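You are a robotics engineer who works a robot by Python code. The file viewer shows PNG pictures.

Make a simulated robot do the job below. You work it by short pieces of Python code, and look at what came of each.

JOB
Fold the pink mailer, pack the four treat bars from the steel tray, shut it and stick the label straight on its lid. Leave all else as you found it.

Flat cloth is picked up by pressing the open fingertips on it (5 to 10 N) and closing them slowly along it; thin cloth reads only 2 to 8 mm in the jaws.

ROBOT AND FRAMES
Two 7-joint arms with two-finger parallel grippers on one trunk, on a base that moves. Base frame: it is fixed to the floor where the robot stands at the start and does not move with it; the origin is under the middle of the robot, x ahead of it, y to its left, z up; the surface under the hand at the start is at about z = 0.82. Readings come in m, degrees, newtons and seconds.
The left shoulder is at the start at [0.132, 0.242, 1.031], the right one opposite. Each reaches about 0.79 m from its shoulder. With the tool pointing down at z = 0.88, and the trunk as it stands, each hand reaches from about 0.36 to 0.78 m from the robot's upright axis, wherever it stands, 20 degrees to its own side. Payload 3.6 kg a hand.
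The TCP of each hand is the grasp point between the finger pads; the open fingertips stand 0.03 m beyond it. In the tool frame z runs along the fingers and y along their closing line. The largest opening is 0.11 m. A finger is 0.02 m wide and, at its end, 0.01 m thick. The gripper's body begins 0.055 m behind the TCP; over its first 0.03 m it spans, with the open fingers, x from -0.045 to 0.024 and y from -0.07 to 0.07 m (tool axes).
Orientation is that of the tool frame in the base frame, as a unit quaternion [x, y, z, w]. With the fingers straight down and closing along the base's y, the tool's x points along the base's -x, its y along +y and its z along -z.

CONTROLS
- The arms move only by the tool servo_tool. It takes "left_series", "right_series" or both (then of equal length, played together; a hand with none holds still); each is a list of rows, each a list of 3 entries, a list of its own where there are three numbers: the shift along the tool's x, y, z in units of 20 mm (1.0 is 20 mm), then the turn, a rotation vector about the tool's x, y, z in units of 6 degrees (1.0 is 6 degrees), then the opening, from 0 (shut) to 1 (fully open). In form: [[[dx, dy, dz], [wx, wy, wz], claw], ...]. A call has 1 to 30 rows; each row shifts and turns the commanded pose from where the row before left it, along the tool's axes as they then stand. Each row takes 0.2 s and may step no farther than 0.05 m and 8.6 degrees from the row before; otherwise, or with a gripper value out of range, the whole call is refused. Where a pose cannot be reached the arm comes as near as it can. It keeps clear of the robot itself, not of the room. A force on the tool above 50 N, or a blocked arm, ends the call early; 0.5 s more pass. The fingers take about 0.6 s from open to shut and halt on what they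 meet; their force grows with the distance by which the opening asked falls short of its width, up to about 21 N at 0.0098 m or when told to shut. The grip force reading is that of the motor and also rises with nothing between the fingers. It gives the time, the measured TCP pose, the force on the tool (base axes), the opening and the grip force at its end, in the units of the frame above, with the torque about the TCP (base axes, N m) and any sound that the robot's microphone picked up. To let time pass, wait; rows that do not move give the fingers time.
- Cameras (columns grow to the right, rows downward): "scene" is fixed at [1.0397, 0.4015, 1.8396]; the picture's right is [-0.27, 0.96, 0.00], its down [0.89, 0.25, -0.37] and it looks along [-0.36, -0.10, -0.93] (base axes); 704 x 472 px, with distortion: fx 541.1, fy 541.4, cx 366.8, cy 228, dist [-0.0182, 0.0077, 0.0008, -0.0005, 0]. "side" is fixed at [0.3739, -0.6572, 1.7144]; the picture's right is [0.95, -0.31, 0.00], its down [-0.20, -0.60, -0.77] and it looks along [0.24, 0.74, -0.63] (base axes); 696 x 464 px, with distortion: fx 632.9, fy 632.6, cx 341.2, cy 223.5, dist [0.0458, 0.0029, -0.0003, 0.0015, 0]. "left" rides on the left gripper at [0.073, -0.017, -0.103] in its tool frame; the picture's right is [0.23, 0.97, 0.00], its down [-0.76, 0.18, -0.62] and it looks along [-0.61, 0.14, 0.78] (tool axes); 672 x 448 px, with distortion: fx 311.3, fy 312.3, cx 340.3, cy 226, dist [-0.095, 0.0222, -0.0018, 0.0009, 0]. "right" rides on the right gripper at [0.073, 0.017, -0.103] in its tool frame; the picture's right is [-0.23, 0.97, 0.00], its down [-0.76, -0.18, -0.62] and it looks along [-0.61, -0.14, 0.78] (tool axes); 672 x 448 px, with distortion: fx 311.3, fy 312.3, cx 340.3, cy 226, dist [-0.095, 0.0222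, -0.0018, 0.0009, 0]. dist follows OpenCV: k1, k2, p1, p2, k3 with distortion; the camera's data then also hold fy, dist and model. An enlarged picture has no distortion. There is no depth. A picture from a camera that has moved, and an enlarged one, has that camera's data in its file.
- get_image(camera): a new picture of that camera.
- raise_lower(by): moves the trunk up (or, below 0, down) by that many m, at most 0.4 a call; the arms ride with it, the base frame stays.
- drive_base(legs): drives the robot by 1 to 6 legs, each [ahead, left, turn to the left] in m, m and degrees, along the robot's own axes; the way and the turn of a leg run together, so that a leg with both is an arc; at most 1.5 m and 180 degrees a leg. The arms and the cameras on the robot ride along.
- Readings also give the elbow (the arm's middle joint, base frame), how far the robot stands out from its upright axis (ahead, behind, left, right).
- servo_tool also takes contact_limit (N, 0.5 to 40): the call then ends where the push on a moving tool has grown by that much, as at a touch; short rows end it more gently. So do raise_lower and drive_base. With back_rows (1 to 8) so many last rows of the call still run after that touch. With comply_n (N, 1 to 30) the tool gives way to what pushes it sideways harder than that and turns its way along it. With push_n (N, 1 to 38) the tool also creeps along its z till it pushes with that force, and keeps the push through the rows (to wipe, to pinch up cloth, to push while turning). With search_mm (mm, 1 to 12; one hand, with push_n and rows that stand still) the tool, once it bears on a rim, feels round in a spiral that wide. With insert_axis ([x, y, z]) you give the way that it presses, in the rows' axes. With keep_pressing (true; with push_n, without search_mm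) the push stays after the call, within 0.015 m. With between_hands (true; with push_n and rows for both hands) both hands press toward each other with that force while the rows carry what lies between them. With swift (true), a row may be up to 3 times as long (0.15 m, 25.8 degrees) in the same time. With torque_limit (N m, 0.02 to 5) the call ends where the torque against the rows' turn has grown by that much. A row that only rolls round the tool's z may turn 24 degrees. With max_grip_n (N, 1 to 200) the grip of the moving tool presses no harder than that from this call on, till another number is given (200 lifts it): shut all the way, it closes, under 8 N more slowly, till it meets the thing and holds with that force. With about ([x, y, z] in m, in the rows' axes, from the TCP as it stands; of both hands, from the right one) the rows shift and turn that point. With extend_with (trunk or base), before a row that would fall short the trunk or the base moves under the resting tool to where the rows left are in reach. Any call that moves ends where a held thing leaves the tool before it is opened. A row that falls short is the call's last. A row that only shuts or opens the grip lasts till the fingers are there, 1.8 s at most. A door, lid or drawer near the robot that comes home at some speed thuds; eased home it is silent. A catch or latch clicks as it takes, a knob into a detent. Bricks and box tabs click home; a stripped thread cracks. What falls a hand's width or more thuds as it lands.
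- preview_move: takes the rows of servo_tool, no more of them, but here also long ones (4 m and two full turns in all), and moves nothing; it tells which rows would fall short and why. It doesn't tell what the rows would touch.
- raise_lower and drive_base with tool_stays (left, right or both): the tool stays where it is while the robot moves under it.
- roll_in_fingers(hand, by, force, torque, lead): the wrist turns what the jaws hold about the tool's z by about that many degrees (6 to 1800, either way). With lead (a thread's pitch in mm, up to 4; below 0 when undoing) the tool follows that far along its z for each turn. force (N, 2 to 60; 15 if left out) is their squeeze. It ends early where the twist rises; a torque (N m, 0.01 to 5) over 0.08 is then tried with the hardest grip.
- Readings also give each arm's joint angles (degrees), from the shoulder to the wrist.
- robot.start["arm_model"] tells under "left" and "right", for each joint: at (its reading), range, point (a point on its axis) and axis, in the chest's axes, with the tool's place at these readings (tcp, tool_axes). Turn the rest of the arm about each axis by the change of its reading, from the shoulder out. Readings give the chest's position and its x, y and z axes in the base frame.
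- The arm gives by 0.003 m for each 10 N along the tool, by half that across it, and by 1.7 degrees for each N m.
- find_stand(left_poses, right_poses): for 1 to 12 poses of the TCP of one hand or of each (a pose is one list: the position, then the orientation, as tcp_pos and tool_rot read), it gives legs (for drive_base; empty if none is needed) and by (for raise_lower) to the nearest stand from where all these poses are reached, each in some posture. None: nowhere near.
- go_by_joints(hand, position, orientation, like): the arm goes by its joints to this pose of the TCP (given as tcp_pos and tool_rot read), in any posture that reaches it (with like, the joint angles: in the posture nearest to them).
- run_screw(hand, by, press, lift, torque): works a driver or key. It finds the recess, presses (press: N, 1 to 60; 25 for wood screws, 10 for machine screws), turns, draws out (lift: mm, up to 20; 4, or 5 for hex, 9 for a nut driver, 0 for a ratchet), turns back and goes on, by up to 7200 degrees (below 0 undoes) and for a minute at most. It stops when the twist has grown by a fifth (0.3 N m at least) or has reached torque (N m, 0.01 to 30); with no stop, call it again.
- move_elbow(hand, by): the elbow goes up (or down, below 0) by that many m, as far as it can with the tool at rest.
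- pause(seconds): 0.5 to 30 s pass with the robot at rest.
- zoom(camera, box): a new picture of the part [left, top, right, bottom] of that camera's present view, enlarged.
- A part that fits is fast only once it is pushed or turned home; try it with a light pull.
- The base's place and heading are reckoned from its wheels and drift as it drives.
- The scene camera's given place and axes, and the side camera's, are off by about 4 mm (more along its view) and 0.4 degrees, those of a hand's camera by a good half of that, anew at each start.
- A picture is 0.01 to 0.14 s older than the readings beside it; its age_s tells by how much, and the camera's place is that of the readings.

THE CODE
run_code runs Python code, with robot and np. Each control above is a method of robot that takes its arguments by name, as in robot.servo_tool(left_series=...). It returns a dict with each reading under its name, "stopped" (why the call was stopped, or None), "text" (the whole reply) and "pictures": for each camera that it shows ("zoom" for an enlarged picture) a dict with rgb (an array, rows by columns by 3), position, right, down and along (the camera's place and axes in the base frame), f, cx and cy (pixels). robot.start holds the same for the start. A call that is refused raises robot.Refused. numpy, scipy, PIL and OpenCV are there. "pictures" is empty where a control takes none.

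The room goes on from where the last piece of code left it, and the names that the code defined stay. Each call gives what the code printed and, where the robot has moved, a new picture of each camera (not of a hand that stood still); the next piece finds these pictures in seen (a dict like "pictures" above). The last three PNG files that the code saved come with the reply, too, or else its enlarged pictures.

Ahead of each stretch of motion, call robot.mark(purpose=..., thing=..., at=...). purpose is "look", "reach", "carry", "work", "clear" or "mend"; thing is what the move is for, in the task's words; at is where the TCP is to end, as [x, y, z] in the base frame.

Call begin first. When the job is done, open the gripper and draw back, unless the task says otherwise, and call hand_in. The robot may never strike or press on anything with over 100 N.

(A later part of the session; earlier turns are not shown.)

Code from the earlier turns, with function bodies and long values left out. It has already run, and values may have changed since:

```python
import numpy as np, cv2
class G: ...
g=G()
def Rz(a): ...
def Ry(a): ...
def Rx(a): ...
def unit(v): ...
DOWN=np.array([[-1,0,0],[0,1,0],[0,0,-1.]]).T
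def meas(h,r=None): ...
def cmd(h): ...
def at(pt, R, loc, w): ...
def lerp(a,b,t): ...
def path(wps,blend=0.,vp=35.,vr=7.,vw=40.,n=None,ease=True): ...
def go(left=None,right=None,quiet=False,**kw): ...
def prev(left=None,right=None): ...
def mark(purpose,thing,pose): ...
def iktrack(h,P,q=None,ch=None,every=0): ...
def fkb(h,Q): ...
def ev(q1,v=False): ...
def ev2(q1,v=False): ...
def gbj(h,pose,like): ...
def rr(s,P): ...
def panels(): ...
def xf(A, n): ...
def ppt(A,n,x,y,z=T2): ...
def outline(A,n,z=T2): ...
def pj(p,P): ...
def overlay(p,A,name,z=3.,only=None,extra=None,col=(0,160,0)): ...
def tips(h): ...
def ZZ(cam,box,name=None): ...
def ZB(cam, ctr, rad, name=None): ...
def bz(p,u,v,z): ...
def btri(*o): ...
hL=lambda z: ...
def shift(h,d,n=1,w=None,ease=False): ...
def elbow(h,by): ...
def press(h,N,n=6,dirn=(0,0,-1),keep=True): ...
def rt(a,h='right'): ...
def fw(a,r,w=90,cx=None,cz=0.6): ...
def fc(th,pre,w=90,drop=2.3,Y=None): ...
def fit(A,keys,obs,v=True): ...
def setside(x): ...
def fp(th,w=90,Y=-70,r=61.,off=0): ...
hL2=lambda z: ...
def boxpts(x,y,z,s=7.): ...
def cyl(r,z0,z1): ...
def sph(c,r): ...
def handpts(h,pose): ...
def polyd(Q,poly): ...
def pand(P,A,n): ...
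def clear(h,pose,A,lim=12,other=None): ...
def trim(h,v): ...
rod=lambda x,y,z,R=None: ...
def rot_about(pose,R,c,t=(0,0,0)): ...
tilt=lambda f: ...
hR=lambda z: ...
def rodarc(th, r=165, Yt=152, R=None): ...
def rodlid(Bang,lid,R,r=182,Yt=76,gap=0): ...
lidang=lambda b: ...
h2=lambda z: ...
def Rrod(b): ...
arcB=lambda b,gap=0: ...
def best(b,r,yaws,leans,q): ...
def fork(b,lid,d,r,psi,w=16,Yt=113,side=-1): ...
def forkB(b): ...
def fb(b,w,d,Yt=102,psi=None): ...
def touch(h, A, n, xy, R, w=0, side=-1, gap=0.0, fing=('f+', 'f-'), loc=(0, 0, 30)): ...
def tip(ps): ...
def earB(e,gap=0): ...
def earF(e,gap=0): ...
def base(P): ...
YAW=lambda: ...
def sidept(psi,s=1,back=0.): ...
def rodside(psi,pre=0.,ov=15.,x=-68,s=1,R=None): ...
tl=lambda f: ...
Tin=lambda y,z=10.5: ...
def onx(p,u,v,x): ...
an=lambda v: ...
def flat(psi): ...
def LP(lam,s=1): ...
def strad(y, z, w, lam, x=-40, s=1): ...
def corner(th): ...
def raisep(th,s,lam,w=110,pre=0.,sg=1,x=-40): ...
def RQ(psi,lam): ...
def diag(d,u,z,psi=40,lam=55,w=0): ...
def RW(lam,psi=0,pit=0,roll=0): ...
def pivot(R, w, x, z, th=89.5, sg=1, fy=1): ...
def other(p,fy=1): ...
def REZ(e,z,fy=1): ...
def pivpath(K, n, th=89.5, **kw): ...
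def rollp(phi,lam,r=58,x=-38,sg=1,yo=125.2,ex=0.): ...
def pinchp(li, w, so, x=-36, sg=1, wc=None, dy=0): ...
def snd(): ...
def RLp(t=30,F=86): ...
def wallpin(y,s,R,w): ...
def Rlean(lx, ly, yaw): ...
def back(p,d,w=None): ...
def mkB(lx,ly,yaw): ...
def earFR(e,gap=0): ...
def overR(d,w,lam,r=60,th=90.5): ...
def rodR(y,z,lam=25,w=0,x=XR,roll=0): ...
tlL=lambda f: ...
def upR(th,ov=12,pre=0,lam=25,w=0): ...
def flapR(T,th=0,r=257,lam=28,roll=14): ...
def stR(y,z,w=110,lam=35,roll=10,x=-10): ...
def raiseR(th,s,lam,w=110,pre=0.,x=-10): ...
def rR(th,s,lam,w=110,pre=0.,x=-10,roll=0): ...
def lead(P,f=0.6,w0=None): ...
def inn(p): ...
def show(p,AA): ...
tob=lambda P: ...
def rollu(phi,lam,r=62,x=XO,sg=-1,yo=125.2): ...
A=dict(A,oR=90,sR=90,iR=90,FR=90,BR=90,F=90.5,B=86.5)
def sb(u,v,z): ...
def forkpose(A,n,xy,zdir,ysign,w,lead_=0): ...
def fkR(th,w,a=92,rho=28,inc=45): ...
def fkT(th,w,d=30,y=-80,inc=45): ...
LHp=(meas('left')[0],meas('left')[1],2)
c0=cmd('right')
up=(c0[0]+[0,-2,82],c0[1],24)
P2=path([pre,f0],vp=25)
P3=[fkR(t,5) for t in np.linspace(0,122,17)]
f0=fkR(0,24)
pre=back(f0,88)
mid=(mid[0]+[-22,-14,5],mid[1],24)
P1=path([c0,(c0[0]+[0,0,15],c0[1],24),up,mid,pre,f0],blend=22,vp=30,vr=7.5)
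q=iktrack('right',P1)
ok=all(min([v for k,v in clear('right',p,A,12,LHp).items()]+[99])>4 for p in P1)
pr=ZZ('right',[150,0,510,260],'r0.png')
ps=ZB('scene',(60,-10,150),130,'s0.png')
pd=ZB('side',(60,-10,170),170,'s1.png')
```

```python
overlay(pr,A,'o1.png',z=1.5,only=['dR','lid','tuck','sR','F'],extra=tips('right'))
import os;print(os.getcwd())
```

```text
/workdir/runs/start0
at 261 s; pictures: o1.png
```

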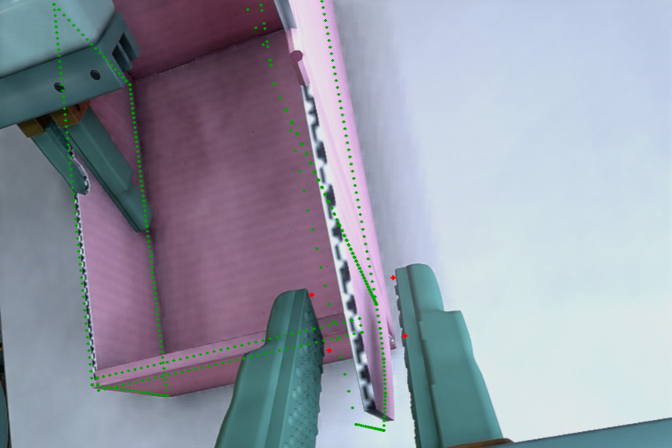

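```python
A['lid']=-0.7
trim('right',(1.1,-2.1,-0.4))
P=path([cmd('right'),fkR(0,5)],n=2,ease=False)+path([fkR(t,5) for t in np.linspace(0,120,41)],vr=7.5)
iktrack('right',P)
mark('work','right dust flap of the mailer lid',P[-1])
go(right=lead(P),contact_limit=16)
```

```text
right ik worst 0.0 min margin 4.8 q [ 152.   -2. -115.   92. -115.  103.   81.] elbow [-169. -256.  416.]
left tcp [-70.7  27.5  43. ] err [ 4.5 -0.4 -2.3] rot err [0.4 0.9 0.9] F,T [ 2.6  2.3 18. ] [ 0.61 -0.42  0.16] w 0.0028 21.0 q [92.1, 47.5, -71.1, 128.8, -113.4, 87.6, -36.3] elb [-117.  396.  151.]
right tcp [ 46.4 -78.9 192.3] err [-0.1  1.2  1.6] rot err [ 0.3  0.1 -0.2] F,T [ 0.1 -2.1  0.7] [ 0.01 -0.02  0.  ] w 0.0057 0.8 q [156.6, -4.8, -119.7, 91.3, -106.6, 96.4, 82.9] elb [-181. -242.  431.]
t 266.4 stopped None chest [-399.  -32.  214.] ["right joints allow a turn about the tool's z of: [110.0, -250.0]"]
at 266 s; pictures: scene, right, side
```

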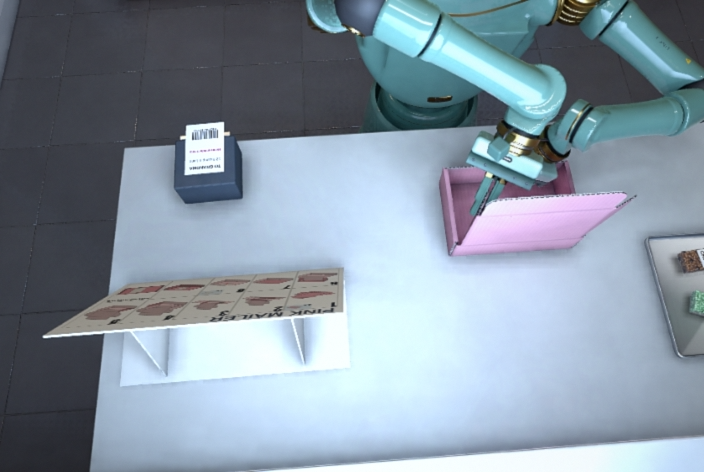

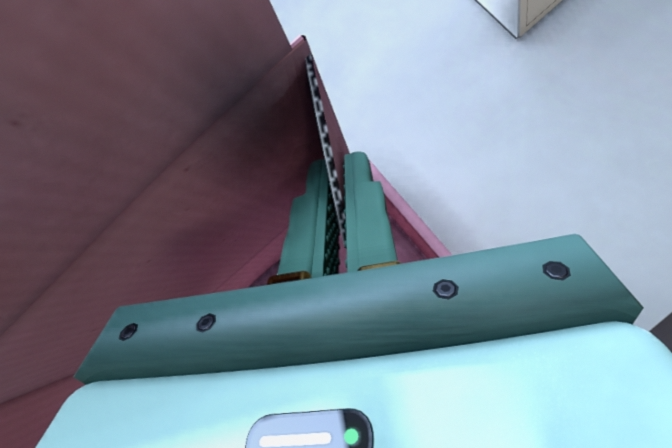

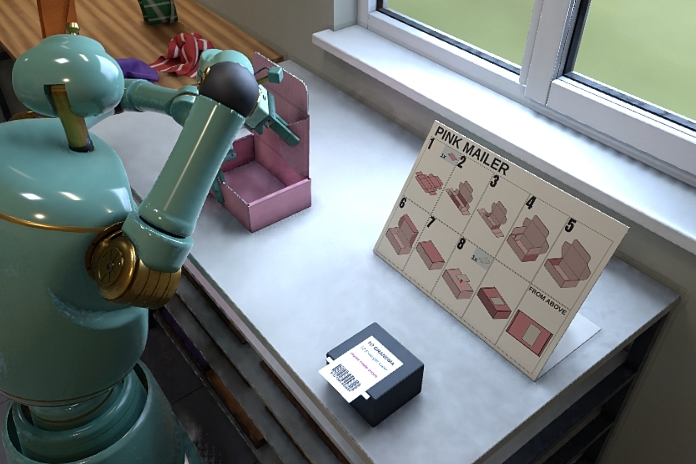

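```python
A['dR']=59
t0_=fkT(0,24);preT=back(t0_,62)
a=fkR(62,22);b=back(a,62,24)
m=lerp(b,preT,0.5);m=(m[0]+[-12,-22,0],m[1],24)
W=[cmd('right')]+[fkR(t,5+17*min(1,(120-t)/45)) for t in np.linspace(117,62,12)]
Pa=path(W,vr=8,ease=False)
Pb=path([a,b,m,preT,t0_],blend=20,vp=30,vr=7.5)
for p in Pb: print(tip(p),clear('right',p,A,12,LHp))
q=iktrack('right',Pa+Pb,every=3)
P3=[fkT(t,5) for t in np.linspace(0,112,17)]
q=iktrack('right',P3,q,every=2)
for t,p in zip(np.linspace(0,112,17),P3): print(round(t),tip(p),clear('right',p,dict(A,tuck=t),15,LHp))
```

```text
[  50. -123.  180.] {'f+:dR': 7.9}
[  34. -131.  200.] {'f+:dR': 8.4}
[  28. -138.  221.] {}
[  33. -141.  232.] {}
[  38. -143.  241.] {}
[  44. -145.  251.] {}
[  52. -144.  261.] {}
[  61. -140.  270.] {}
[  71. -134.  280.] {}
[  82. -128.  290.] {}
[  92. -117.  295.] {}
[ 94. -97. 277.] {'f-:tuck': 12.0}
[ 95. -83. 264.] {'f+:tuck': 12.0, 'f-:tuck': 12.0}
[ 95. -77. 258.] {'f+:tuck': 12.0, 'f-:tuck': 12.0}
   0 [ 155.    1. -117.   98. -111.   94.   82.] 0.0 0.0 elb [-180. -272.  428.]
   3 [ 151.   16. -111.  111. -120.   84.   72.] 0.0 0.0 elb [-177. -354.  409.]
   6 [ 146.   30. -107.  117. -119.   71.   54.] 0.0 0.0 elb [-184. -426.  373.]
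   9 [ 148.   37. -103.  120. -111.   70.   41.] 0.0 0.0 elb [-210. -460.  371.]
   12 [144.  44. -96. 110. -92.  68.   6.] 0.0 0.0 elb [-219. -487.  347.]
   15 [138.  40. -91.  92. -75.  77. -33.] 0.0 0.0 elb [-194. -471.  335.]
   18 [135.  25. -90.  62. -69.  98. -72.] 0.0 0.0 elb [-149. -403.  339.]
   21 [131.  22. -89.  65. -68.  90. -68.] 0.0 0.0 elb [-135. -389.  322.]
right ik worst 0.0 min margin 14.5 q [131.  22. -89.  65. -68.  90. -68.] elbow [-135. -389.  322.]
   0 [131.  22. -89.  65. -68.  90. -68.] 0.0 0.0 elb [-135. -389.  322.]
   2 [132.  28. -88.  81. -73.  76. -62.] 0.0 0.0 elb [-151. -421.  323.]
   4 [133.  34. -89.  94. -81.  63. -55.] 0.0 0.0 elb [-167. -446.  322.]
   6 [134.  38. -91. 106. -93.  51. -45.] 0.0 0.0 elb [-182. -465.  321.]
   8 [ 135.   41.  -95.  116. -114.   42.  -30.] 0.0 0.0 elb [-193. -478.  319.]
   10 [ 131.   43.  -96.  124. -144.   42.  -16.] 0.0 0.0 elb [-192. -487.  299.]
   12 [ 114.   44.  -85.  130. -164.   49.  -21.] 8.4 3.8 elb [-180. -493.  233.]
   14 [  79.   38.  -56.  132. -164.   53.  -52.] 31.8 13.6 elb [-183. -467.   95.]
   16 [  51.   19.  -32.  129. -164.   44.  -97.] 5.7 2.8 elb [-228. -376.  -32.]
right ik worst 72.7 min margin 0.0 q [  51.   19.  -32.  129. -164.   44.  -97.] elbow [-228. -376.  -32.]
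0 [ 95. -77. 258.] {'f+:tuck': 2.5, 'f-:tuck': 2.5}
7 [ 91. -77. 258.] {'f+:tuck': 2.5, 'f-:tuck': 2.5}
14 [ 87. -77. 258.] {'f+:tuck': 2.5, 'f-:tuck': 2.5}
21 [ 84. -76. 257.] {'f+:tuck': 2.5, 'f-:tuck': 2.5}
28 [ 80. -76. 255.] {'f+:tuck': 2.5, 'f-:tuck': 2.5}
35 [ 77. -76. 254.] {'f+:tuck': 2.5, 'f-:tuck': 2.5}
42 [ 74. -75. 252.] {'f+:tuck': 2.5, 'f-:tuck': 2.5}
49 [ 71. -75. 249.] {'f+:tuck': 2.5, 'f-:tuck': 2.5}
56 [ 69. -75. 247.] {'f+:tuck': 2.5, 'f-:tuck': 2.5}
63 [ 67. -75. 243.] {'f+:tuck': 2.5, 'f-:tuck': 2.5}
70 [ 65. -74. 240.] {'f+:tuck': 2.5, 'f-:tuck': 2.5}
77 [ 64. -74. 237.] {'f+:tuck': 2.5, 'f-:tuck': 2.5}
84 [ 63. -74. 233.] {'f+:tuck': 2.5, 'f-:tuck': 2.5}
91 [ 63. -74. 230.] {'f+:tuck': 2.5, 'f-:tuck': 2.5}
98 [ 63. -74. 226.] {'f+:tuck': 2.5, 'f-:tuck': 2.5, 'f-:dR': 14.6, 'body:dR': 14.1}
105 [ 63. -74. 222.] {'f+:tuck': 2.5, 'f-:tuck': 2.5, 'f-:dR': 11.8, 'body:dR': 7.9}
112 [ 64. -74. 219.] {'f+:tuck': 2.5, 'f-:lid': 14.7, 'f-:tuck': 2.5, 'f-:dR': 8.2, 'body:dR': 1.1}
at 266 s; pictures: none, as the robot has not moved
```

```python
def fkT(th,w,d=30,y=-80,inc=45,ys=-1): return forkpose(dict(A,tuck=th),'tuck',(307+d,y),(-np.cos(np.radians(inc)),np.sin(np.radians(inc))),ys,w)
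qa=iktrack('right',Pa)
for ys in(-1,1):
  for inc,d,y in((45,30,-80),(60,32,-80),(70,36,-80),(80,42,-82),(90,46,-82),(100,46,-82)):
    t0_=fkT(0,24,d,y,inc,ys);preT=back(t0_,50)
    if ys==-1: Pb=path([a,b,preT,t0_],blend=20,vp=30,vr=7.5)
    else:
        mm=(lerp(b,preT,.5)[0],fkT(0,24,d,y,inc,-1)[1]@Rz(SG*90),24) if 'SG' in globals() else None
        Pb=None
    print('== ys',ys,'inc',inc)
    for SG in ((0,) if ys==-1 else (1,-1)):
        if ys==1:
            mm=(lerp(b,preT,.5)[0],fkT(0,24,d,y,inc,-1)[1]@Rz(SG*90),24);Pb=path([a,b,mm,preT,t0_],blend=20,vp=30,vr=7.5)
        print('SG',SG,end=' ');q=iktrack('right',Pb,qa)
        P3=[fkT(t,5,d,y,inc,ys) for t in np.linspace(0,112,17)]
        print('     ',end=' ');q=iktrack('right',P3,q)
    print(clear('right',P3[-1],dict(A,tuck=108),12,LHp))
```

```text
right ik worst 0.0 min margin 14.5 q [ 143.   34. -106.  117. -115.   66.   45.] elbow [-188. -445.  360.]
== ys -1 inc 45
SG 0 right ik worst 0.0 min margin 22.2 q [130.  22. -89.  65. -69.  90. -68.] elbow [-134. -389.  321.]
      right ik worst 72.5 min margin 0.0 q [  51.   19.  -32.  129. -164.   44.  -97.] elbow [-228. -376.  -32.]
{'f+:tuck': -1.4, 'f-:tuck': 4.1, 'f-:dR': 8.2, 'body:dR': 1.1}
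== ys -1 inc 60
SG 0 right ik worst 0.0 min margin 22.1 q [121.  29. -81.  74. -62.  77. -65.] elbow [-138. -427.  277.]
      right ik worst 0.0 min margin 10.1 q [  80.   44.  -61.  121. -153.   14.  -65.] elbow [-203. -493.  104.]
{'f+:tuck': -1.4, 'f+:dR': 9.3, 'f-:tuck': 4.1, 'f-:dR': -1.4, 'body:dR': 2.3}
== ys -1 inc 70
SG 0 right ik worst 0.0 min margin 22.3 q [114.  32. -75.  78. -57.  69. -66.] elbow [-141. -443.  245.]
      right ik worst 0.0 min margin 27.5 q [  81.   44.  -59.  115.  -76.   16. -140.] elbow [-201. -494.  111.]
{'f+:tuck': -1.3, 'f+:dR': 9.3, 'f-:tuck': 4.3, 'f-:dR': -1.4, 'body:dR': 7.1}
== ys -1 inc 80
SG 0 right ik worst 0.0 min margin 22.2 q [107.  34. -69.  82. -51.  62. -68.] elbow [-145. -453.  212.]
      right ik worst 0.0 min margin 11.1 q [  75.   38.  -47.  108.  -70.   39. -161.] elbow [-193. -471.   84.]
{'f+:tuck': -1.4, 'f+:dR': 9.3, 'f-:tuck': 4.7, 'f-:dR': -1.5}
== ys -1 inc 90
SG 0 right ik worst 0.0 min margin 22.3 q [ 98.  34. -62.  85. -47.  56. -71.] elbow [-148. -454.  174.]
      right ik worst 0.0 min margin 0.6 q [  75.   32.  -40.  100.  -73.   60. -171.] elbow [-176. -444.   73.]
{'f+:tuck': -1.4, 'f+:dR': 9.3, 'f-:tuck': 5.0, 'f-:dR': -1.3}
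== ys -1 inc 100
SG 0 right ik worst 0.0 min margin 22.1 q [ 89.  32. -54.  87. -43.  52. -76.] elbow [-152. -445.  131.]
      right ik worst 25.9 min margin 0.0 q [  75.   22.  -32.   89.  -84.   83. -172.] elbow [-153. -402.   68.]
{'f+:tuck': -1.4, 'f+:dR': 9.3, 'f-:tuck': 4.7, 'f-:dR': -1.5, 'card': 37}
== ys 1 inc 45
SG 1 right ik worst 0.0 min margin 22.1 q [ 136.   22. -100.   65.  -57.   86.  109.] elbow [-144. -387.  344.]
      right ik worst 66.8 min margin 0.0 q [  51.   18.  -31.  129. -164.   45.   82.] elbow [-229. -374.  -33.]
SG -1 right ik worst 233.2 min margin 0.0 q [ 120.   20.  -69.   66.  -90.  101. -172.] elbow [-118. -383.  279.]
      right ik worst 400.1 min margin 0.0 q [ 147.   31. -132.  144. -164.   85. -164.] elbow [-185. -435.  366.]
{'f+:tuck': 4.1, 'f+:dR': 8.2, 'f-:tuck': -1.4, 'body:dR': 1.1}
== ys 1 inc 60
SG 1 right ik worst 0.0 min margin 22.1 q [130.  30. -96.  74. -46.  71. 109.] elbow [-149. -427.  311.]
      right ik worst 0.0 min margin 10.7 q [ 137.   40. -129.  122.  -52.  -43.   70.] elbow [-190. -480.  311.]
SG -1 right ik worst 215.1 min margin 0.0 q [ 106.   24.  -53.   74.  -90.   92. -172.] elbow [-118. -405.  215.]
      right ik worst 207.4 min margin 0.0 q [  93.   48.  -76.  124. -164.   18. -172.] elbow [-200. -506.  152.]
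{'f+:tuck': 4.1, 'f+:dR': -1.4, 'f-:tuck': -1.4, 'f-:dR': 9.3, 'body:dR': 2.3}
== ys 1 inc 70
SG 1 right ik worst 0.0 min margin 22.2 q [125.  33. -93.  78. -37.  63. 106.] elbow [-153. -446.  288.]
      right ik worst 0.0 min margin 27.5 q [ 85.  45. -63. 115. -69.  13.  36.] elbow [-200. -498.  124.]
SG -1 right ik worst 209.2 min margin 0.0 q [  97.   24.  -44.   79.  -91.   87. -172.] elbow [-121. -407.  172.]
      right ik worst 289.7 min margin 0.0 q [  96.   48.  -78.  115. -164.   -7. -172.] elbow [-198. -508.  167.]
{'f+:tuck': 4.3, 'f+:dR': -1.4, 'f-:tuck': -1.3, 'f-:dR': 9.3, 'body:dR': 7.1}
== ys 1 inc 80
SG 1 right ik worst 0.0 min margin 22.2 q [120.  36. -90.  82. -28.  56. 100.] elbow [-156. -460.  263.]
      right ik worst 0.0 min margin 34.9 q [ 85.  44. -60. 108. -51.  30.  10.] elbow [-193. -492.  124.]
SG -1 right ik worst 207.9 min margin 0.0 q [  89.   22.  -35.   82.  -91.   83. -172.] elbow [-127. -400.  131.]
      right ik worst 494.7 min margin 0.0 q [  66.   29.  -32.  109.  -89.   51. -172.] elbow [-194. -433.   37.]
{'f+:tuck': 4.7, 'f+:dR': -1.5, 'f-:tuck': -1.4, 'f-:dR': 9.3}
== ys 1 inc 90
SG 1 right ik worst 0.0 min margin 22.3 q [114.  38. -86.  85. -17.  51.  92.] elbow [-157. -467.  235.]
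      right ik worst 0.0 min margin 43.8 q [ 89.  41. -62. 100. -45.  46.  -3.] elbow [-179. -482.  137.]
SG -1 right ik worst 0.0 min margin 13.0 q [ 130.   36. -112.   85. -141.  -54.  -81.] elbow [-165. -458.  298.]
      right ik worst 74.2 min margin 0.0 q [ 107.   44.  -87.   99. -164.  -42. -172.] elbow [-179. -494.  204.]
{'f+:tuck': 5.0, 'f+:dR': -1.3, 'f-:tuck': -1.4, 'f-:dR': 9.3}
== ys 1 inc 100
SG 1 right ik worst 0.0 min margin 22.3 q [106.  38. -81.  87.  -8.  47.  81.] elbow [-157. -468.  201.]
      right ik worst 0.0 min margin 54.7 q [ 94.  37. -65.  89. -45.  63. -13.] elbow [-159. -463.  153.]
SG -1 right ik worst 0.0 min margin 6.9 q [ 118.   38.  -99.   87. -141.  -50.  -87.] elbow [-159. -468.  246.]
      right ik worst 34.6 min margin 0.0 q [ 110.   40.  -90.   89. -164.  -59. -172.] elbow [-161. -474.  217.]
{'f+:tuck': 4.7, 'f+:dR': -1.5, 'f-:tuck': -1.4, 'f-:dR': 9.3, 'card': 37}
at 266 s; pictures: none, as the robot has not moved
```

```python
for inc,d,y in((48,30,-80),(54,31,-80),(60,32,-80)):
    t0_=fkT(0,24,d,y,inc);preT=back(t0_,58)
    m=lerp(b,preT,0.5);m=(m[0]+[-12,-22,0],m[1],24)
    Pb=path([a,b,m,preT,t0_],blend=20,vp=30,vr=7.5)
    print('== inc',inc,[clear('right',p,A,8,LHp) for p in Pb])
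    q=iktrack('right',Pb,qa)
    P3=[fkT(t,5,d,y,inc) for t in np.linspace(0,91,14)]
    q=iktrack('right',P3,q,every=2)
    print(clear('right',P3[-1],dict(A,tuck=88),15,LHp))
prev(right=Pa+Pb+P3)
```

```text
== inc 48 [{'f+:dR': 7.9}, {}, {}, {}, {}, {}, {}, {}, {}, {}, {}, {}, {}]
right ik worst 0.0 min margin 22.1 q [129.  24. -88.  67. -67.  87. -67.] elbow [-135. -398.  314.]
   0 [129.  24. -88.  67. -67.  87. -67.] 0.0 0.0 elb [-135. -398.  314.]
   2 [130.  30. -87.  82. -71.  73. -62.] 0.0 0.0 elb [-151. -428.  314.]
   4 [131.  35. -87.  95. -79.  61. -56.] 0.0 0.0 elb [-167. -452.  313.]
   6 [132.  39. -90. 106. -91.  49. -48.] 0.0 0.0 elb [-182. -471.  311.]
   8 [ 133.   42.  -94.  116. -111.   39.  -34.] 0.0 0.0 elb [-193. -484.  309.]
   10 [ 128.   45.  -94.  123. -140.   37.  -19.] 0.0 0.0 elb [-193. -493.  289.]
   12 [ 113.   46.  -84.  128. -164.   43.  -21.] 0.8 0.4 elb [-184. -498.  230.]
right ik worst 29.0 min margin 0.0 q [  96.   44.  -70.  130. -164.   46.  -35.] elbow [-181. -492.  166.]
{'f+:tuck': -0.7, 'f-:tuck': 3.7}
== inc 54 [{'f+:dR': 7.9}, {}, {}, {}, {}, {}, {}, {}, {}, {}, {}, {}, {}]
right ik worst 0.0 min margin 22.0 q [126.  27. -85.  71. -64.  82. -66.] elbow [-137. -414.  297.]
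   0 [126.  27. -85.  71. -64.  82. -66.] 0.0 0.0 elb [-137. -414.  297.]
   2 [126.  32. -84.  84. -68.  69. -63.] 0.0 0.0 elb [-152. -440.  296.]
   4 [126.  37. -84.  95. -75.  57. -60.] 0.0 0.0 elb [-166. -462.  293.]
   6 [127.  41. -86. 106. -85.  45. -54.] 0.0 0.0 elb [-180. -479.  290.]
   8 [ 127.   44.  -90.  114. -102.   34.  -44.] 0.0 0.0 elb [-192. -492.  287.]
   10 [ 124.   46.  -91.  121. -130.   29.  -29.] 0.0 0.0 elb [-195. -501.  270.]
   12 [ 110.   47.  -82.  125. -155.   31.  -27.] 0.0 0.0 elb [-191. -505.  220.]
right ik worst 0.0 min margin 2.5 q [ 100.   47.  -74.  126. -161.   33.  -34.] elbow [-190. -503.  181.]
{'f+:tuck': -0.6, 'f-:tuck': 3.7, 'f-:dR': 11.7}
== inc 60 [{'f+:dR': 7.9}, {}, {}, {}, {}, {}, {}, {}, {}, {}, {}, {}, {}, {}]
right ik worst 0.0 min margin 22.3 q [122.  29. -82.  74. -61.  76. -65.] elbow [-139. -427.  279.]
   0 [122.  29. -82.  74. -61.  76. -65.] 0.0 0.0 elb [-139. -427.  279.]
   2 [122.  34. -81.  85. -65.  65. -65.] 0.0 0.0 elb [-152. -450.  276.]
   4 [121.  38. -81.  96. -71.  54. -64.] 0.0 0.0 elb [-165. -469.  272.]
   6 [121.  42. -82. 105. -79.  43. -62.] 0.0 0.0 elb [-178. -484.  267.]
   8 [121.  45. -85. 112. -91.  32. -57.] 0.0 0.0 elb [-189. -497.  263.]
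   10 [ 119.   48.  -88.  118. -112.   23.  -46.] 0.0 0.0 elb [-196. -505.  253.]
   12 [ 109.   49.  -82.  122. -139.   21.  -38.] 0.0 0.0 elb [-196. -509.  215.]
right ik worst 0.0 min margin 16.4 q [ 102.   48.  -77.  123. -148.   21.  -40.] elbow [-196. -509.  189.]
{'f+:tuck': -0.4, 'f-:tuck': 3.7, 'f-:dR': 8.1}
preview: every row is in reach
at 266 s; pictures: scene, side
```

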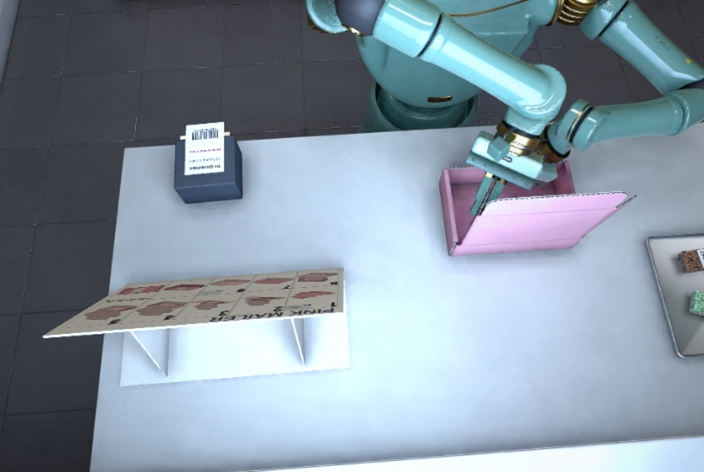

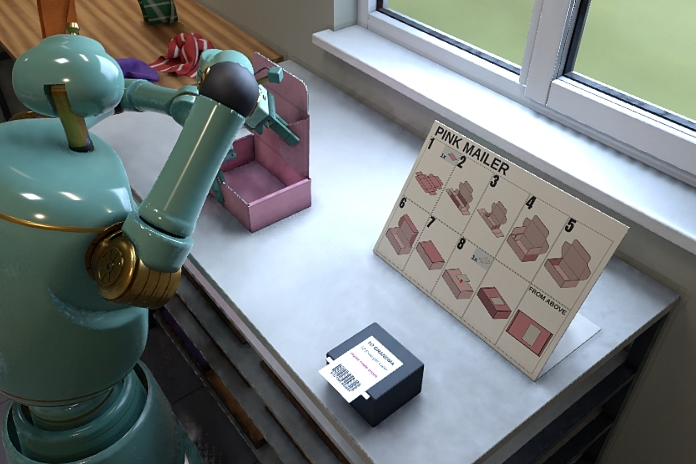

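```python
TK=dict(d=31,y=-80,inc=55)
t0_=fkT(0,28,**TK);preT=back(t0_,60)
m=lerp(b,preT,0.5);m=(m[0]+[-12,-22,0],m[1],28)
Pb=path([a,b,m,preT,t0_],blend=20,vp=30,vr=7.5)
print([clear('right',p,A,8,LHp) for p in Pb],len(Pa),len(Pb))
mark('reach','tuck of the mailer lid',t0_)
go(right=Pa+Pb)
```

```text
[{'f+:dR': 7.9}, {}, {}, {}, {}, {}, {}, {}, {}, {}, {}, {}, {}, {}] 8 14
left tcp [-70.7  27.4  43. ] err [ 4.5 -0.5 -2.3] rot err [0.4 1.  0.9] F,T [ 0.9  3.3 18.2] [ 0.61 -0.47  0.16] w 0.0028 21.1 q [92.1, 47.5, -71.1, 128.9, -113.4, 87.6, -36.2] elb [-117.  396.  151.]
right tcp [  95.9 -101.   275.6] err [ 2.2  0.8 -0.4] rot err [-0.   0.5 -0. ] F,T [-1.2 -0.3  0. ] [-0.01  0.   -0.01] w 0.0285 0.1 q [126.3, 27.0, -86.4, 70.9, -60.8, 80.1, -66.5] elb [-137. -415.  301.]
t 271.3 stopped None chest [-399.  -32.  214.] ["right joints allow a turn about the tool's z of: [270.0, -110.0]"]
at 271 s; pictures: scene, right, side
```

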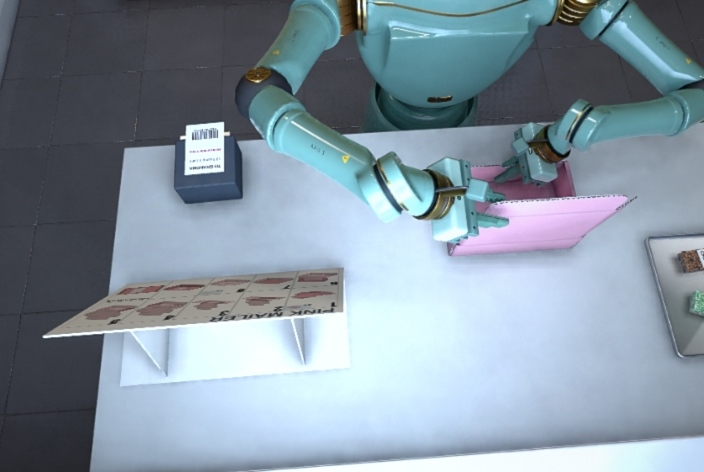

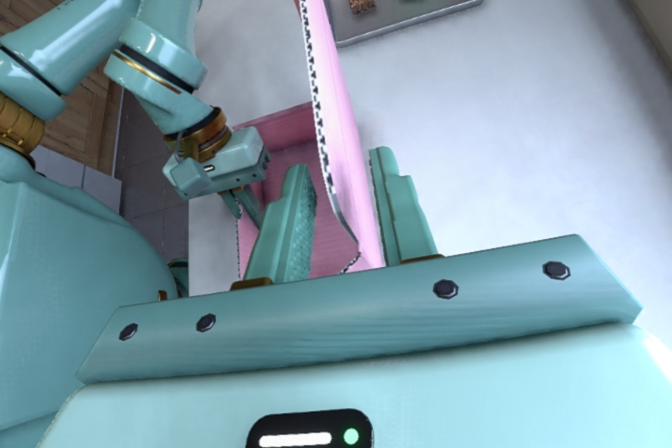

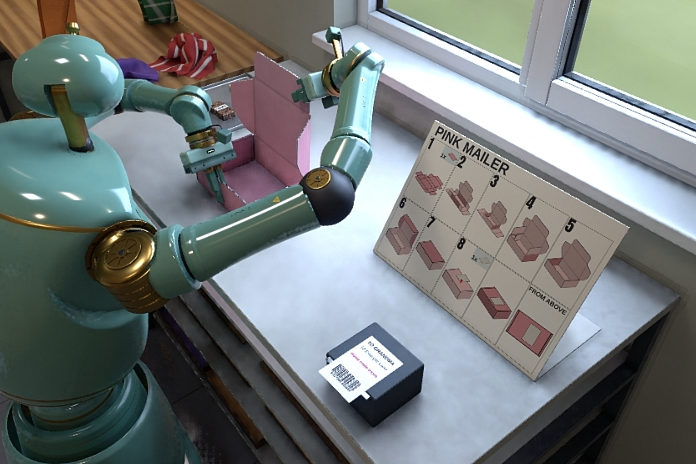

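```python
pr=ZZ('right',[130,0,550,290],'r0.png');ps=ZB('scene',(60,-10,170),130,'s0.png');pd=ZB('side',(60,-10,170),170,'s1.png')
on=['dR','lid','tuck','sR','dL','sL']
overlay(pr,A,'o1.png',z=1.5,only=on,extra=tips('right'))
overlay(ps,A,'o2.png',z=1.5,only=on,extra=tips('right'))
overlay(pd,A,'o3.png',z=1.5,only=on,extra=tips('right'))
```

```text
at 271 s; pictures: o1.png, o2.png, o3.png
```

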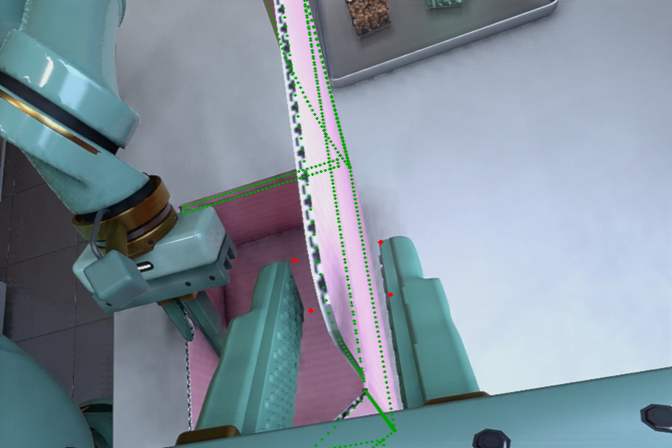

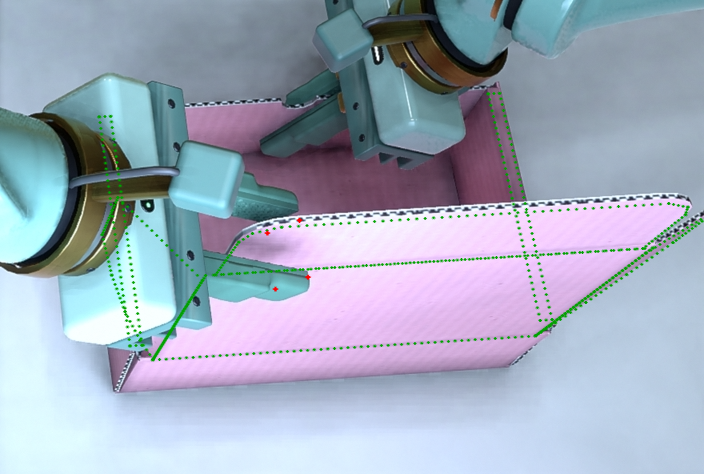

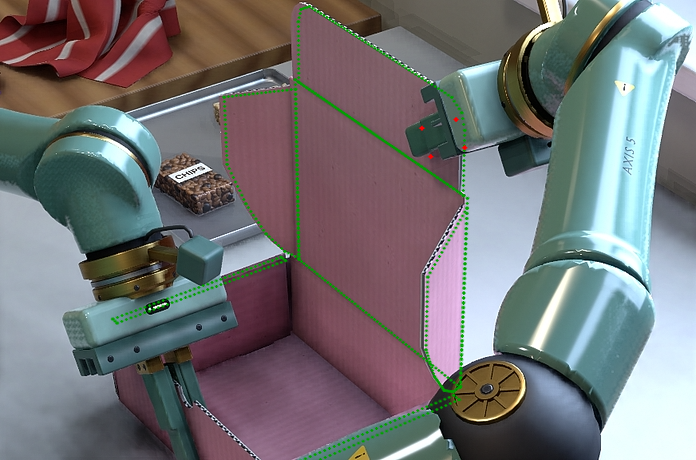

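```python
trim('right',(2.0,0.8,-0.4))
A['lid']=-0.3;A['dR']=61
P=path([cmd('right'),fkT(0,5,**TK)],n=2,ease=False)+path([fkT(t,5,**TK) for t in np.linspace(0,88,31)],vr=7.5)
iktrack('right',P)
mark('work','tuck of the mailer lid',P[-1])
go(right=lead(P),contact_limit=18)
```

```text
right ik worst 0.0 min margin 7.6 q [ 103.   47.  -76.  126. -156.   31.  -33.] elbow [-191. -505.  192.]
left tcp [-70.7  27.4  43. ] err [ 4.5 -0.5 -2.3] rot err [0.5 0.9 0.8] F,T [ 1.   1.9 21.6] [ 0.57 -0.41  0.1 ] w 0.0028 20.9 q [92.1, 47.5, -71.0, 128.9, -113.4, 87.6, -36.3] elb [-114.  397.  150.]
right tcp [ 36.5 -97.3 237.2] err [0. 0. 0.] rot err [0. 0. 0.] F,T [-1.4  0.6  2.5] [-0.03  0.08  0.02] w 0.0066 3.3 q [108.7, 48.2, -81.3, 126.8, -158.2, 30.3, -26.8] elb [-194. -507.  213.]
t 275.6 stopped stopped in row 16 (right hand): the held thing left the tool; the commanded pose is now the measured one chest [-400.  -31.  213.] ["right joints allow a turn about the tool's z of: [290.0, -150.0]", 'stopped in row 16 (right hand): the held thing left the tool; the commanded pose is now the measured one']
at 276 s; pictures: scene, right, side
```

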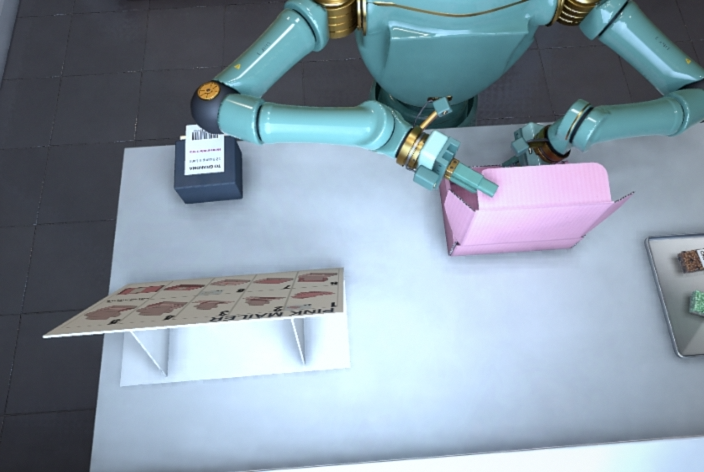

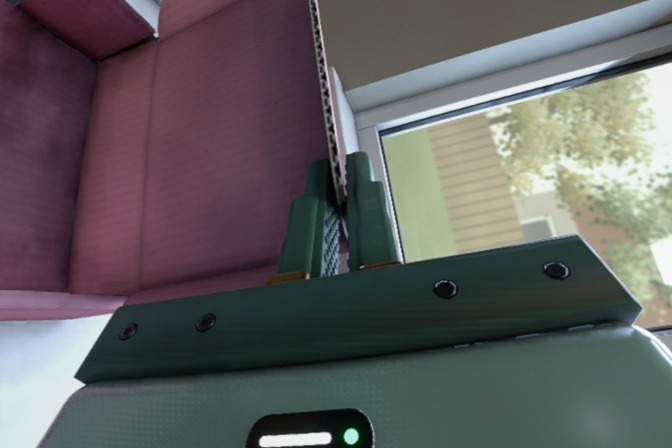

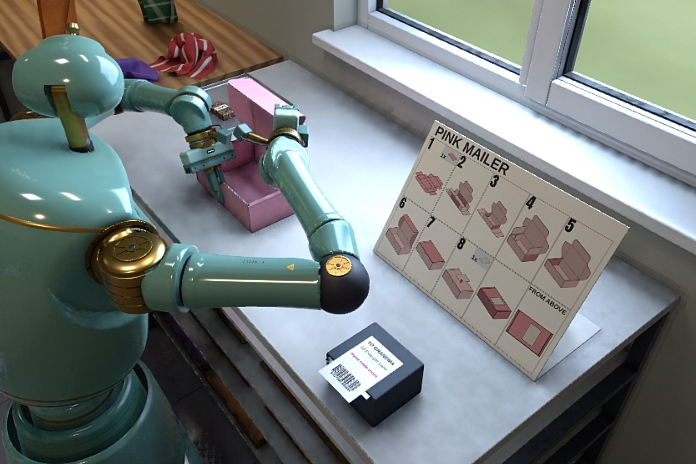

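```python
BARS={'chips':((161.9,368.5),-0.9,78),'mint':((255,356),-23.6,78),'sprinkles':((143.5,473),-3.4,78),'plain':((293,446),-9.8,39)}  # yaw of closing axis from +Y (CCW)
def Rg(yaw,pitch,far=False): return Rz(yaw)@Ry(-pitch)@(Rz(180) if far else np.eye(3))@DOWN
print(Rg(0,20)[:,2])
def gp(xy,yaw,pitch,w,zt=9,far=False,off=0):
    R=Rg(yaw,pitch,far);zc=zt+10*np.sin(np.radians(pitch))   # fingertip centre height
    p=np.array([xy[0],xy[1],zc])+Rz(yaw)@np.array([(17-zc)*np.tan(np.radians(pitch))+off,0,0])
    return at(p,R,(0,0,30),w)
qL=np.array(g.last['left_joint angles']);cL=(meas('left')[0]+[0,0,80],meas('left')[1],20)
for far in(False,True):
  for nm,(xy,yw,L_) in BARS.items():
    for pt in {'chips':(5,15),'mint':(15,22,28),'sprinkles':(8,15),'plain':(28,33,38)}[nm]:
        G_=gp(xy,yw,pt,96,far=far);H_=(G_[0]+[0,0,70],G_[1],96)
        print(far,nm,pt,end=' ');iktrack('left',path([cL,H_,G_]),qL)
```

```text
[ 0.342   0.     -0.9397]
False chips 5 left ik worst 73.7 min margin 0.0 q [ 134.   51. -131.   69.  -93.   86. -172.] elbow [-138.  415.  282.]
False chips 15 left ik worst 39.9 min margin 0.0 q [ 138.   58. -132.   81.  -99.   74. -172.] elbow [-168.  444.  280.]
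False mint 15 left ik worst 185.5 min margin 0.0 q [ 118.   38. -114.   37.  -89.   84. -172.] elbow [-86. 356. 239.]
False mint 22 left ik worst 155.6 min margin 0.0 q [ 119.   46. -111.   49.  -89.   74. -172.] elbow [-108.  392.  239.]
False mint 28 left ik worst 138.4 min margin 0.0 q [ 118.   52. -109.   57.  -89.   66. -172.] elbow [-126.  415.  234.]
False sprinkles 8 left ik worst 123.0 min margin 0.0 q [ 136.   60. -134.   62.  -93.   85. -172.] elbow [-172.  451.  270.]
False sprinkles 15 left ik worst 101.2 min margin 0.0 q [ 140.   65. -135.   71.  -94.   76. -172.] elbow [-198.  469.  268.]
False plain 28 left ik worst 187.5 min margin 0.0 q [ 110.   38. -102.   16.  -86.   74. -172.] elbow [-81. 351. 210.]
False plain 33 left ik worst 157.0 min margin 0.0 q [ 110.   46.  -99.   31.  -88.   66. -172.] elbow [-104.  388.  210.]
False plain 38 left ik worst 134.5 min margin 0.0 q [ 109.   52.  -97.   41.  -88.   58. -172.] elbow [-124.  414.  206.]
True chips 5 left ik worst 0.0 min margin 18.4 q [ 105.   55.  -80.   68. -132.  111.  -19.] elbow [-138.  429.  201.]
True chips 15 left ik worst 0.0 min margin 18.1 q [  99.   62.  -74.   81. -132.  101.   -9.] elbow [-168.  455.  189.]
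True mint 15 left ik worst 0.0 min margin 19.2 q [ 106.   39.  -78.   35. -124.   97.  -52.] elbow [-84. 356. 204.]
True mint 22 left ik worst 0.0 min margin 19.0 q [ 102.   46.  -72.   49. -122.   90.  -44.] elbow [-107.  392.  189.]
True mint 28 left ik worst 0.0 min margin 18.8 q [  97.   51.  -68.   57. -120.   84.  -40.] elbow [-125.  413.  177.]
True sprinkles 8 left ik worst 0.0 min margin 18.0 q [ 102.   64.  -76.   62. -131.  108.  -35.] elbow [-174.  460.  198.]
True sprinkles 15 left ik worst 0.0 min margin 17.8 q [  97.   69.  -71.   71. -128.   99.  -28.] elbow [-199.  476.  191.]
True plain 28 left ik worst 12.6 min margin 0.0 q [ 107.   32.  -70.    4. -117.   79.  -58.] elbow [-69. 324. 213.]
True plain 33 left ik worst 0.0 min margin 18.5 q [ 100.   44.  -63.   29. -120.   76.  -45.] elbow [-100.  381.  186.]
True plain 38 left ik worst 0.0 min margin 18.4 q [  95.   49.  -61.   41. -118.   70.  -39.] elbow [-121.  407.  170.]
at 276 s; pictures: none, as the robot has not moved
```

```python
def LF(A):
    R,t=xf(A,'lid');o=R@np.array([153.3,0,1.5])+t
    return o,R   # columns: u (along lid), y, n (inner normal)
def lp_(A,a,y,rho):
    o,R=LF(A);return o+R@np.array([a,y,rho],float)
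def RRh(A,t,r,dl):
    # right hand: points +y, tilted down (toward -u) by t, rolled forward by r, yaw lead dl ; lid coords (u,y,n)
    z=np.array([-np.sin(np.radians(t)),np.cos(np.radians(t)),0]);x=np.array([0,0,-1.]);y=np.cross(z,x)
    M=np.array([x,y,z]).T
    return LF(A)[1]@Rx(-dl)@Ry(-r)@M
Rt=RRh(dict(A,lid=0),17,12,4);print(Rt.round(2))
def rpose(A,a=100,rho=10,y=-113.5,t=17,r=12,dl=4,w=52):
    R=RRh(A,t,r,dl);s=-1 if (LF(A)[1][:,0]@R[:,1])>0 else 1   # rear finger side
    return at(lp_(A,a,y,rho),R,(0,s*(w/2+1.5),30),w)
def RLh(A,t,r,dl):
    z=np.array([-np.sin(np.radians(t)),-np.cos(np.radians(t)),0]);x=np.array([np.cos(np.radians(t)),-np.sin(np.radians(t)),0]);y=np.cross(z,x)
    return LF(A)[1]@Rx(dl)@Ry(-r)@np.array([x,y,z]).T
print(RLh(dict(A,lid=0),17,0,4).round(2))
def lpose(A,a=112,rho=2,y=113.5,t=17,r=0,dl=4,w=22):
    R=RLh(A,t,r,dl);s=-1 if (LF(A)[1][:,2]@R[:,1])>0 else 1
    return at(lp_(A,a,y,rho),R,(10,s*(w/2+6),30),w)
A['tuck']=40
cR=cmd('right')
Pr1=path([cR]+[fkT(t,5+19*min(1,(86-t)/30),**TK) for t in np.linspace(83,44,10)],vr=7.5,ease=False)
e=Pr1[-1];bk=back(e,55,28)
WR=back(rpose(A,w=95),55)
Pr2=path([e,bk,WR],blend=20,vp=30,vr=7.5)
for p in Pr2: print(tip(p),clear('right',p,A,12))
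q=iktrack('right',Pr1+Pr2,every=3)
PP=[rpose(dict(A,lid=l)) for l in np.linspace(0,76,20)]
q=iktrack('right',path([WR,PP[0]])+PP,q,every=2)
for l in(0,30,60,66,70,73,76): print(l,clear('right',rpose(dict(A,lid=l)),dict(A,lid=l,dR=94,dL=94,tuck=100),12))
for l in(0,30,60,66,70,73,76): print(l,clear('left',lpose(dict(A,lid=l),r=-max(0,l-25)),dict(A,lid=l,dR=94,dL=94,tuck=100),12))
```

```text
[[ 0.98  0.09  0.2 ]
 [-0.16 -0.32  0.94]
 [ 0.15 -0.94 -0.29]]
[[ 0.05 -1.   -0.04]
 [-0.3   0.02 -0.95]
 [ 0.95  0.06 -0.3 ]]
[ 64. -88. 259.] {'f+:tuck': 8.5}
[  53. -109.  270.] {}
[  50. -116.  270.] {}
[  50. -120.  268.] {}
[  49. -123.  266.] {}
[  50. -125.  264.] {}
[  50. -127.  261.] {}
[  51. -129.  259.] {}
[  51. -130.  256.] {}
[  52. -132.  254.] {}
[  53. -134.  252.] {}
[  53. -135.  250.] {}
[  54. -137.  247.] {}
[  55. -138.  245.] {}
[  56. -140.  243.] {}
[  57. -142.  241.] {}
[  59. -143.  239.] {}
[  59. -145.  238.] {}
[  60. -145.  238.] {}
   0 [ 113.   48.  -84.  124. -146.   30.  -30.] 0.0 0.0 elb [-194. -505.  230.]
   3 [ 128.   45.  -92.  116. -103.   30.  -43.] 0.0 0.0 elb [-197. -494.  287.]
   6 [130.  44. -89. 108. -81.  42. -57.] 0.0 0.0 elb [-197. -491.  296.]
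   9 [130.  49. -87. 108. -73.  48. -52.] 0.0 0.0 elb [-216. -509.  292.]
   12 [129.  49. -88. 104. -65.  52. -40.] 0.0 0.0 elb [-215. -510.  287.]
   15 [127.  50. -88. 101. -58.  54. -27.] 0.0 0.0 elb [-212. -511.  279.]
   18 [125.  50. -89.  99. -51.  54. -14.] 0.0 0.0 elb [-212. -512.  271.]
   21 [123.  51. -90.  98. -44.  53.   0.] 0.0 0.0 elb [-213. -516.  262.]
   24 [122.  52. -91.  98. -39.  51.  10.] 0.0 0.0 elb [-215. -518.  257.]
right ik worst 0.0 min margin 18.5 q [122.  52. -91.  98. -39.  51.  10.] elbow [-215. -518.  257.]
   0 [121.  50. -91.  98. -39.  49.  10.] 0.0 0.0 elb [-210. -514.  255.]
   2 [118.  46. -92.  98. -39.  44.  11.] 0.0 0.0 elb [-191. -500.  246.]
   4 [118.  46. -92.  98. -39.  43.  11.] 0.0 0.0 elb [-188. -497.  245.]
   6 [117.  49. -92. 105. -41.  36.   9.] 0.0 0.0 elb [-201. -509.  241.]
   8 [116.  52. -92. 112. -44.  29.   8.] 0.0 0.0 elb [-213. -520.  236.]
   10 [115.  54. -93. 118. -47.  22.   5.] 0.0 0.0 elb [-223. -528.  230.]
   12 [114.  57. -94. 123. -50.  16.   3.] 0.0 0.0 elb [-233. -535.  223.]
   14 [111.  58. -95. 127. -54.   9.  -1.] 0.0 0.0 elb [-240. -540.  214.]
   16 [108.  60. -95. 131. -58.   3.  -5.] 0.0 0.0 elb [-246. -544.  203.]
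   18 [102.  61. -94. 133. -63.  -1. -11.] 0.0 0.0 elb [-252. -546.  184.]
   20 [ 91.  61. -87. 134. -71.  -2. -15.] 0.0 0.0 elb [-260. -547.  155.]
   22 [ 67.  59. -66. 133. -80.   5. -26.] 0.0 0.0 elb [-282. -538.   93.]
right ik worst 0.1 min margin 10.3 q [ 57.  56. -57. 132. -77.   9. -39.] elbow [-295. -530.   64.]
0 {'f+:lid': 0.7, 'f+:dR': 0.7, 'f-:lid': 8.5, 'f-:tuck': -0.6}
30 {'f+:lid': 0.7, 'f+:dR': 0.7, 'f-:lid': 8.5, 'f-:tuck': -0.6}
60 {'f+:lid': 0.7, 'f+:dR': 0.7, 'f-:lid': 8.5, 'f-:tuck': -0.6}
66 {'f+:lid': 0.7, 'f+:dR': 0.7, 'f-:lid': 8.5, 'f-:tuck': -0.6}
70 {'f+:lid': 0.7, 'f+:dR': 0.7, 'f-:lid': 8.5, 'f-:tuck': -0.6}
73 {'f+:lid': 0.7, 'f+:dR': 0.7, 'f-:lid': 8.5, 'f-:tuck': -0.6}
76 {'f+:lid': 0.7, 'f+:oR': 7.9, 'f+:sR': 7.9, 'f+:iR': 8.2, 'f+:dR': 0.7, 'f-:lid': 8.5, 'f-:tuck': -0.6}
0 {'f+:dL': 0.1, 'f-:lid': 0.3, 'f-:dL': 0.1}
30 {'f+:dL': 0.1, 'f-:lid': 0.3, 'f-:dL': 0.1}
60 {'f+:dL': 0.1, 'f-:lid': 0.2, 'f-:dL': 0.1}
66 {'f+:tuck': 10.1, 'f+:dL': 0.1, 'f-:lid': 0.1, 'f-:dL': 0.1}
70 {'f+:tuck': 8.7, 'f+:oL': 10.5, 'f+:sL': 9.1, 'f+:iL': 9.1, 'f+:dL': 0.1, 'f-:lid': 0.1, 'f-:dL': 0.1}
73 {'f+:tuck': 7.8, 'f+:FL': 9.4, 'f+:oL': 5.1, 'f+:sL': 3.7, 'f+:iL': 3.7, 'f+:dL': 0.1, 'f-:lid': 0.1, 'f-:dL': 0.1}
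76 {'f+:tuck': 7.0, 'f+:FL': 3.8, 'f+:oL': 0.3, 'f+:sL': -1.3, 'f+:iL': -1.1, 'f+:dL': 0.1, 'f-:lid': 0.2, 'f-:oL': 11.6, 'f-:sL': 10.6, 'f-:iL': 10.7, 'f-:dL': 0.1}
at 276 s; pictures: none, as the robot has not moved
```

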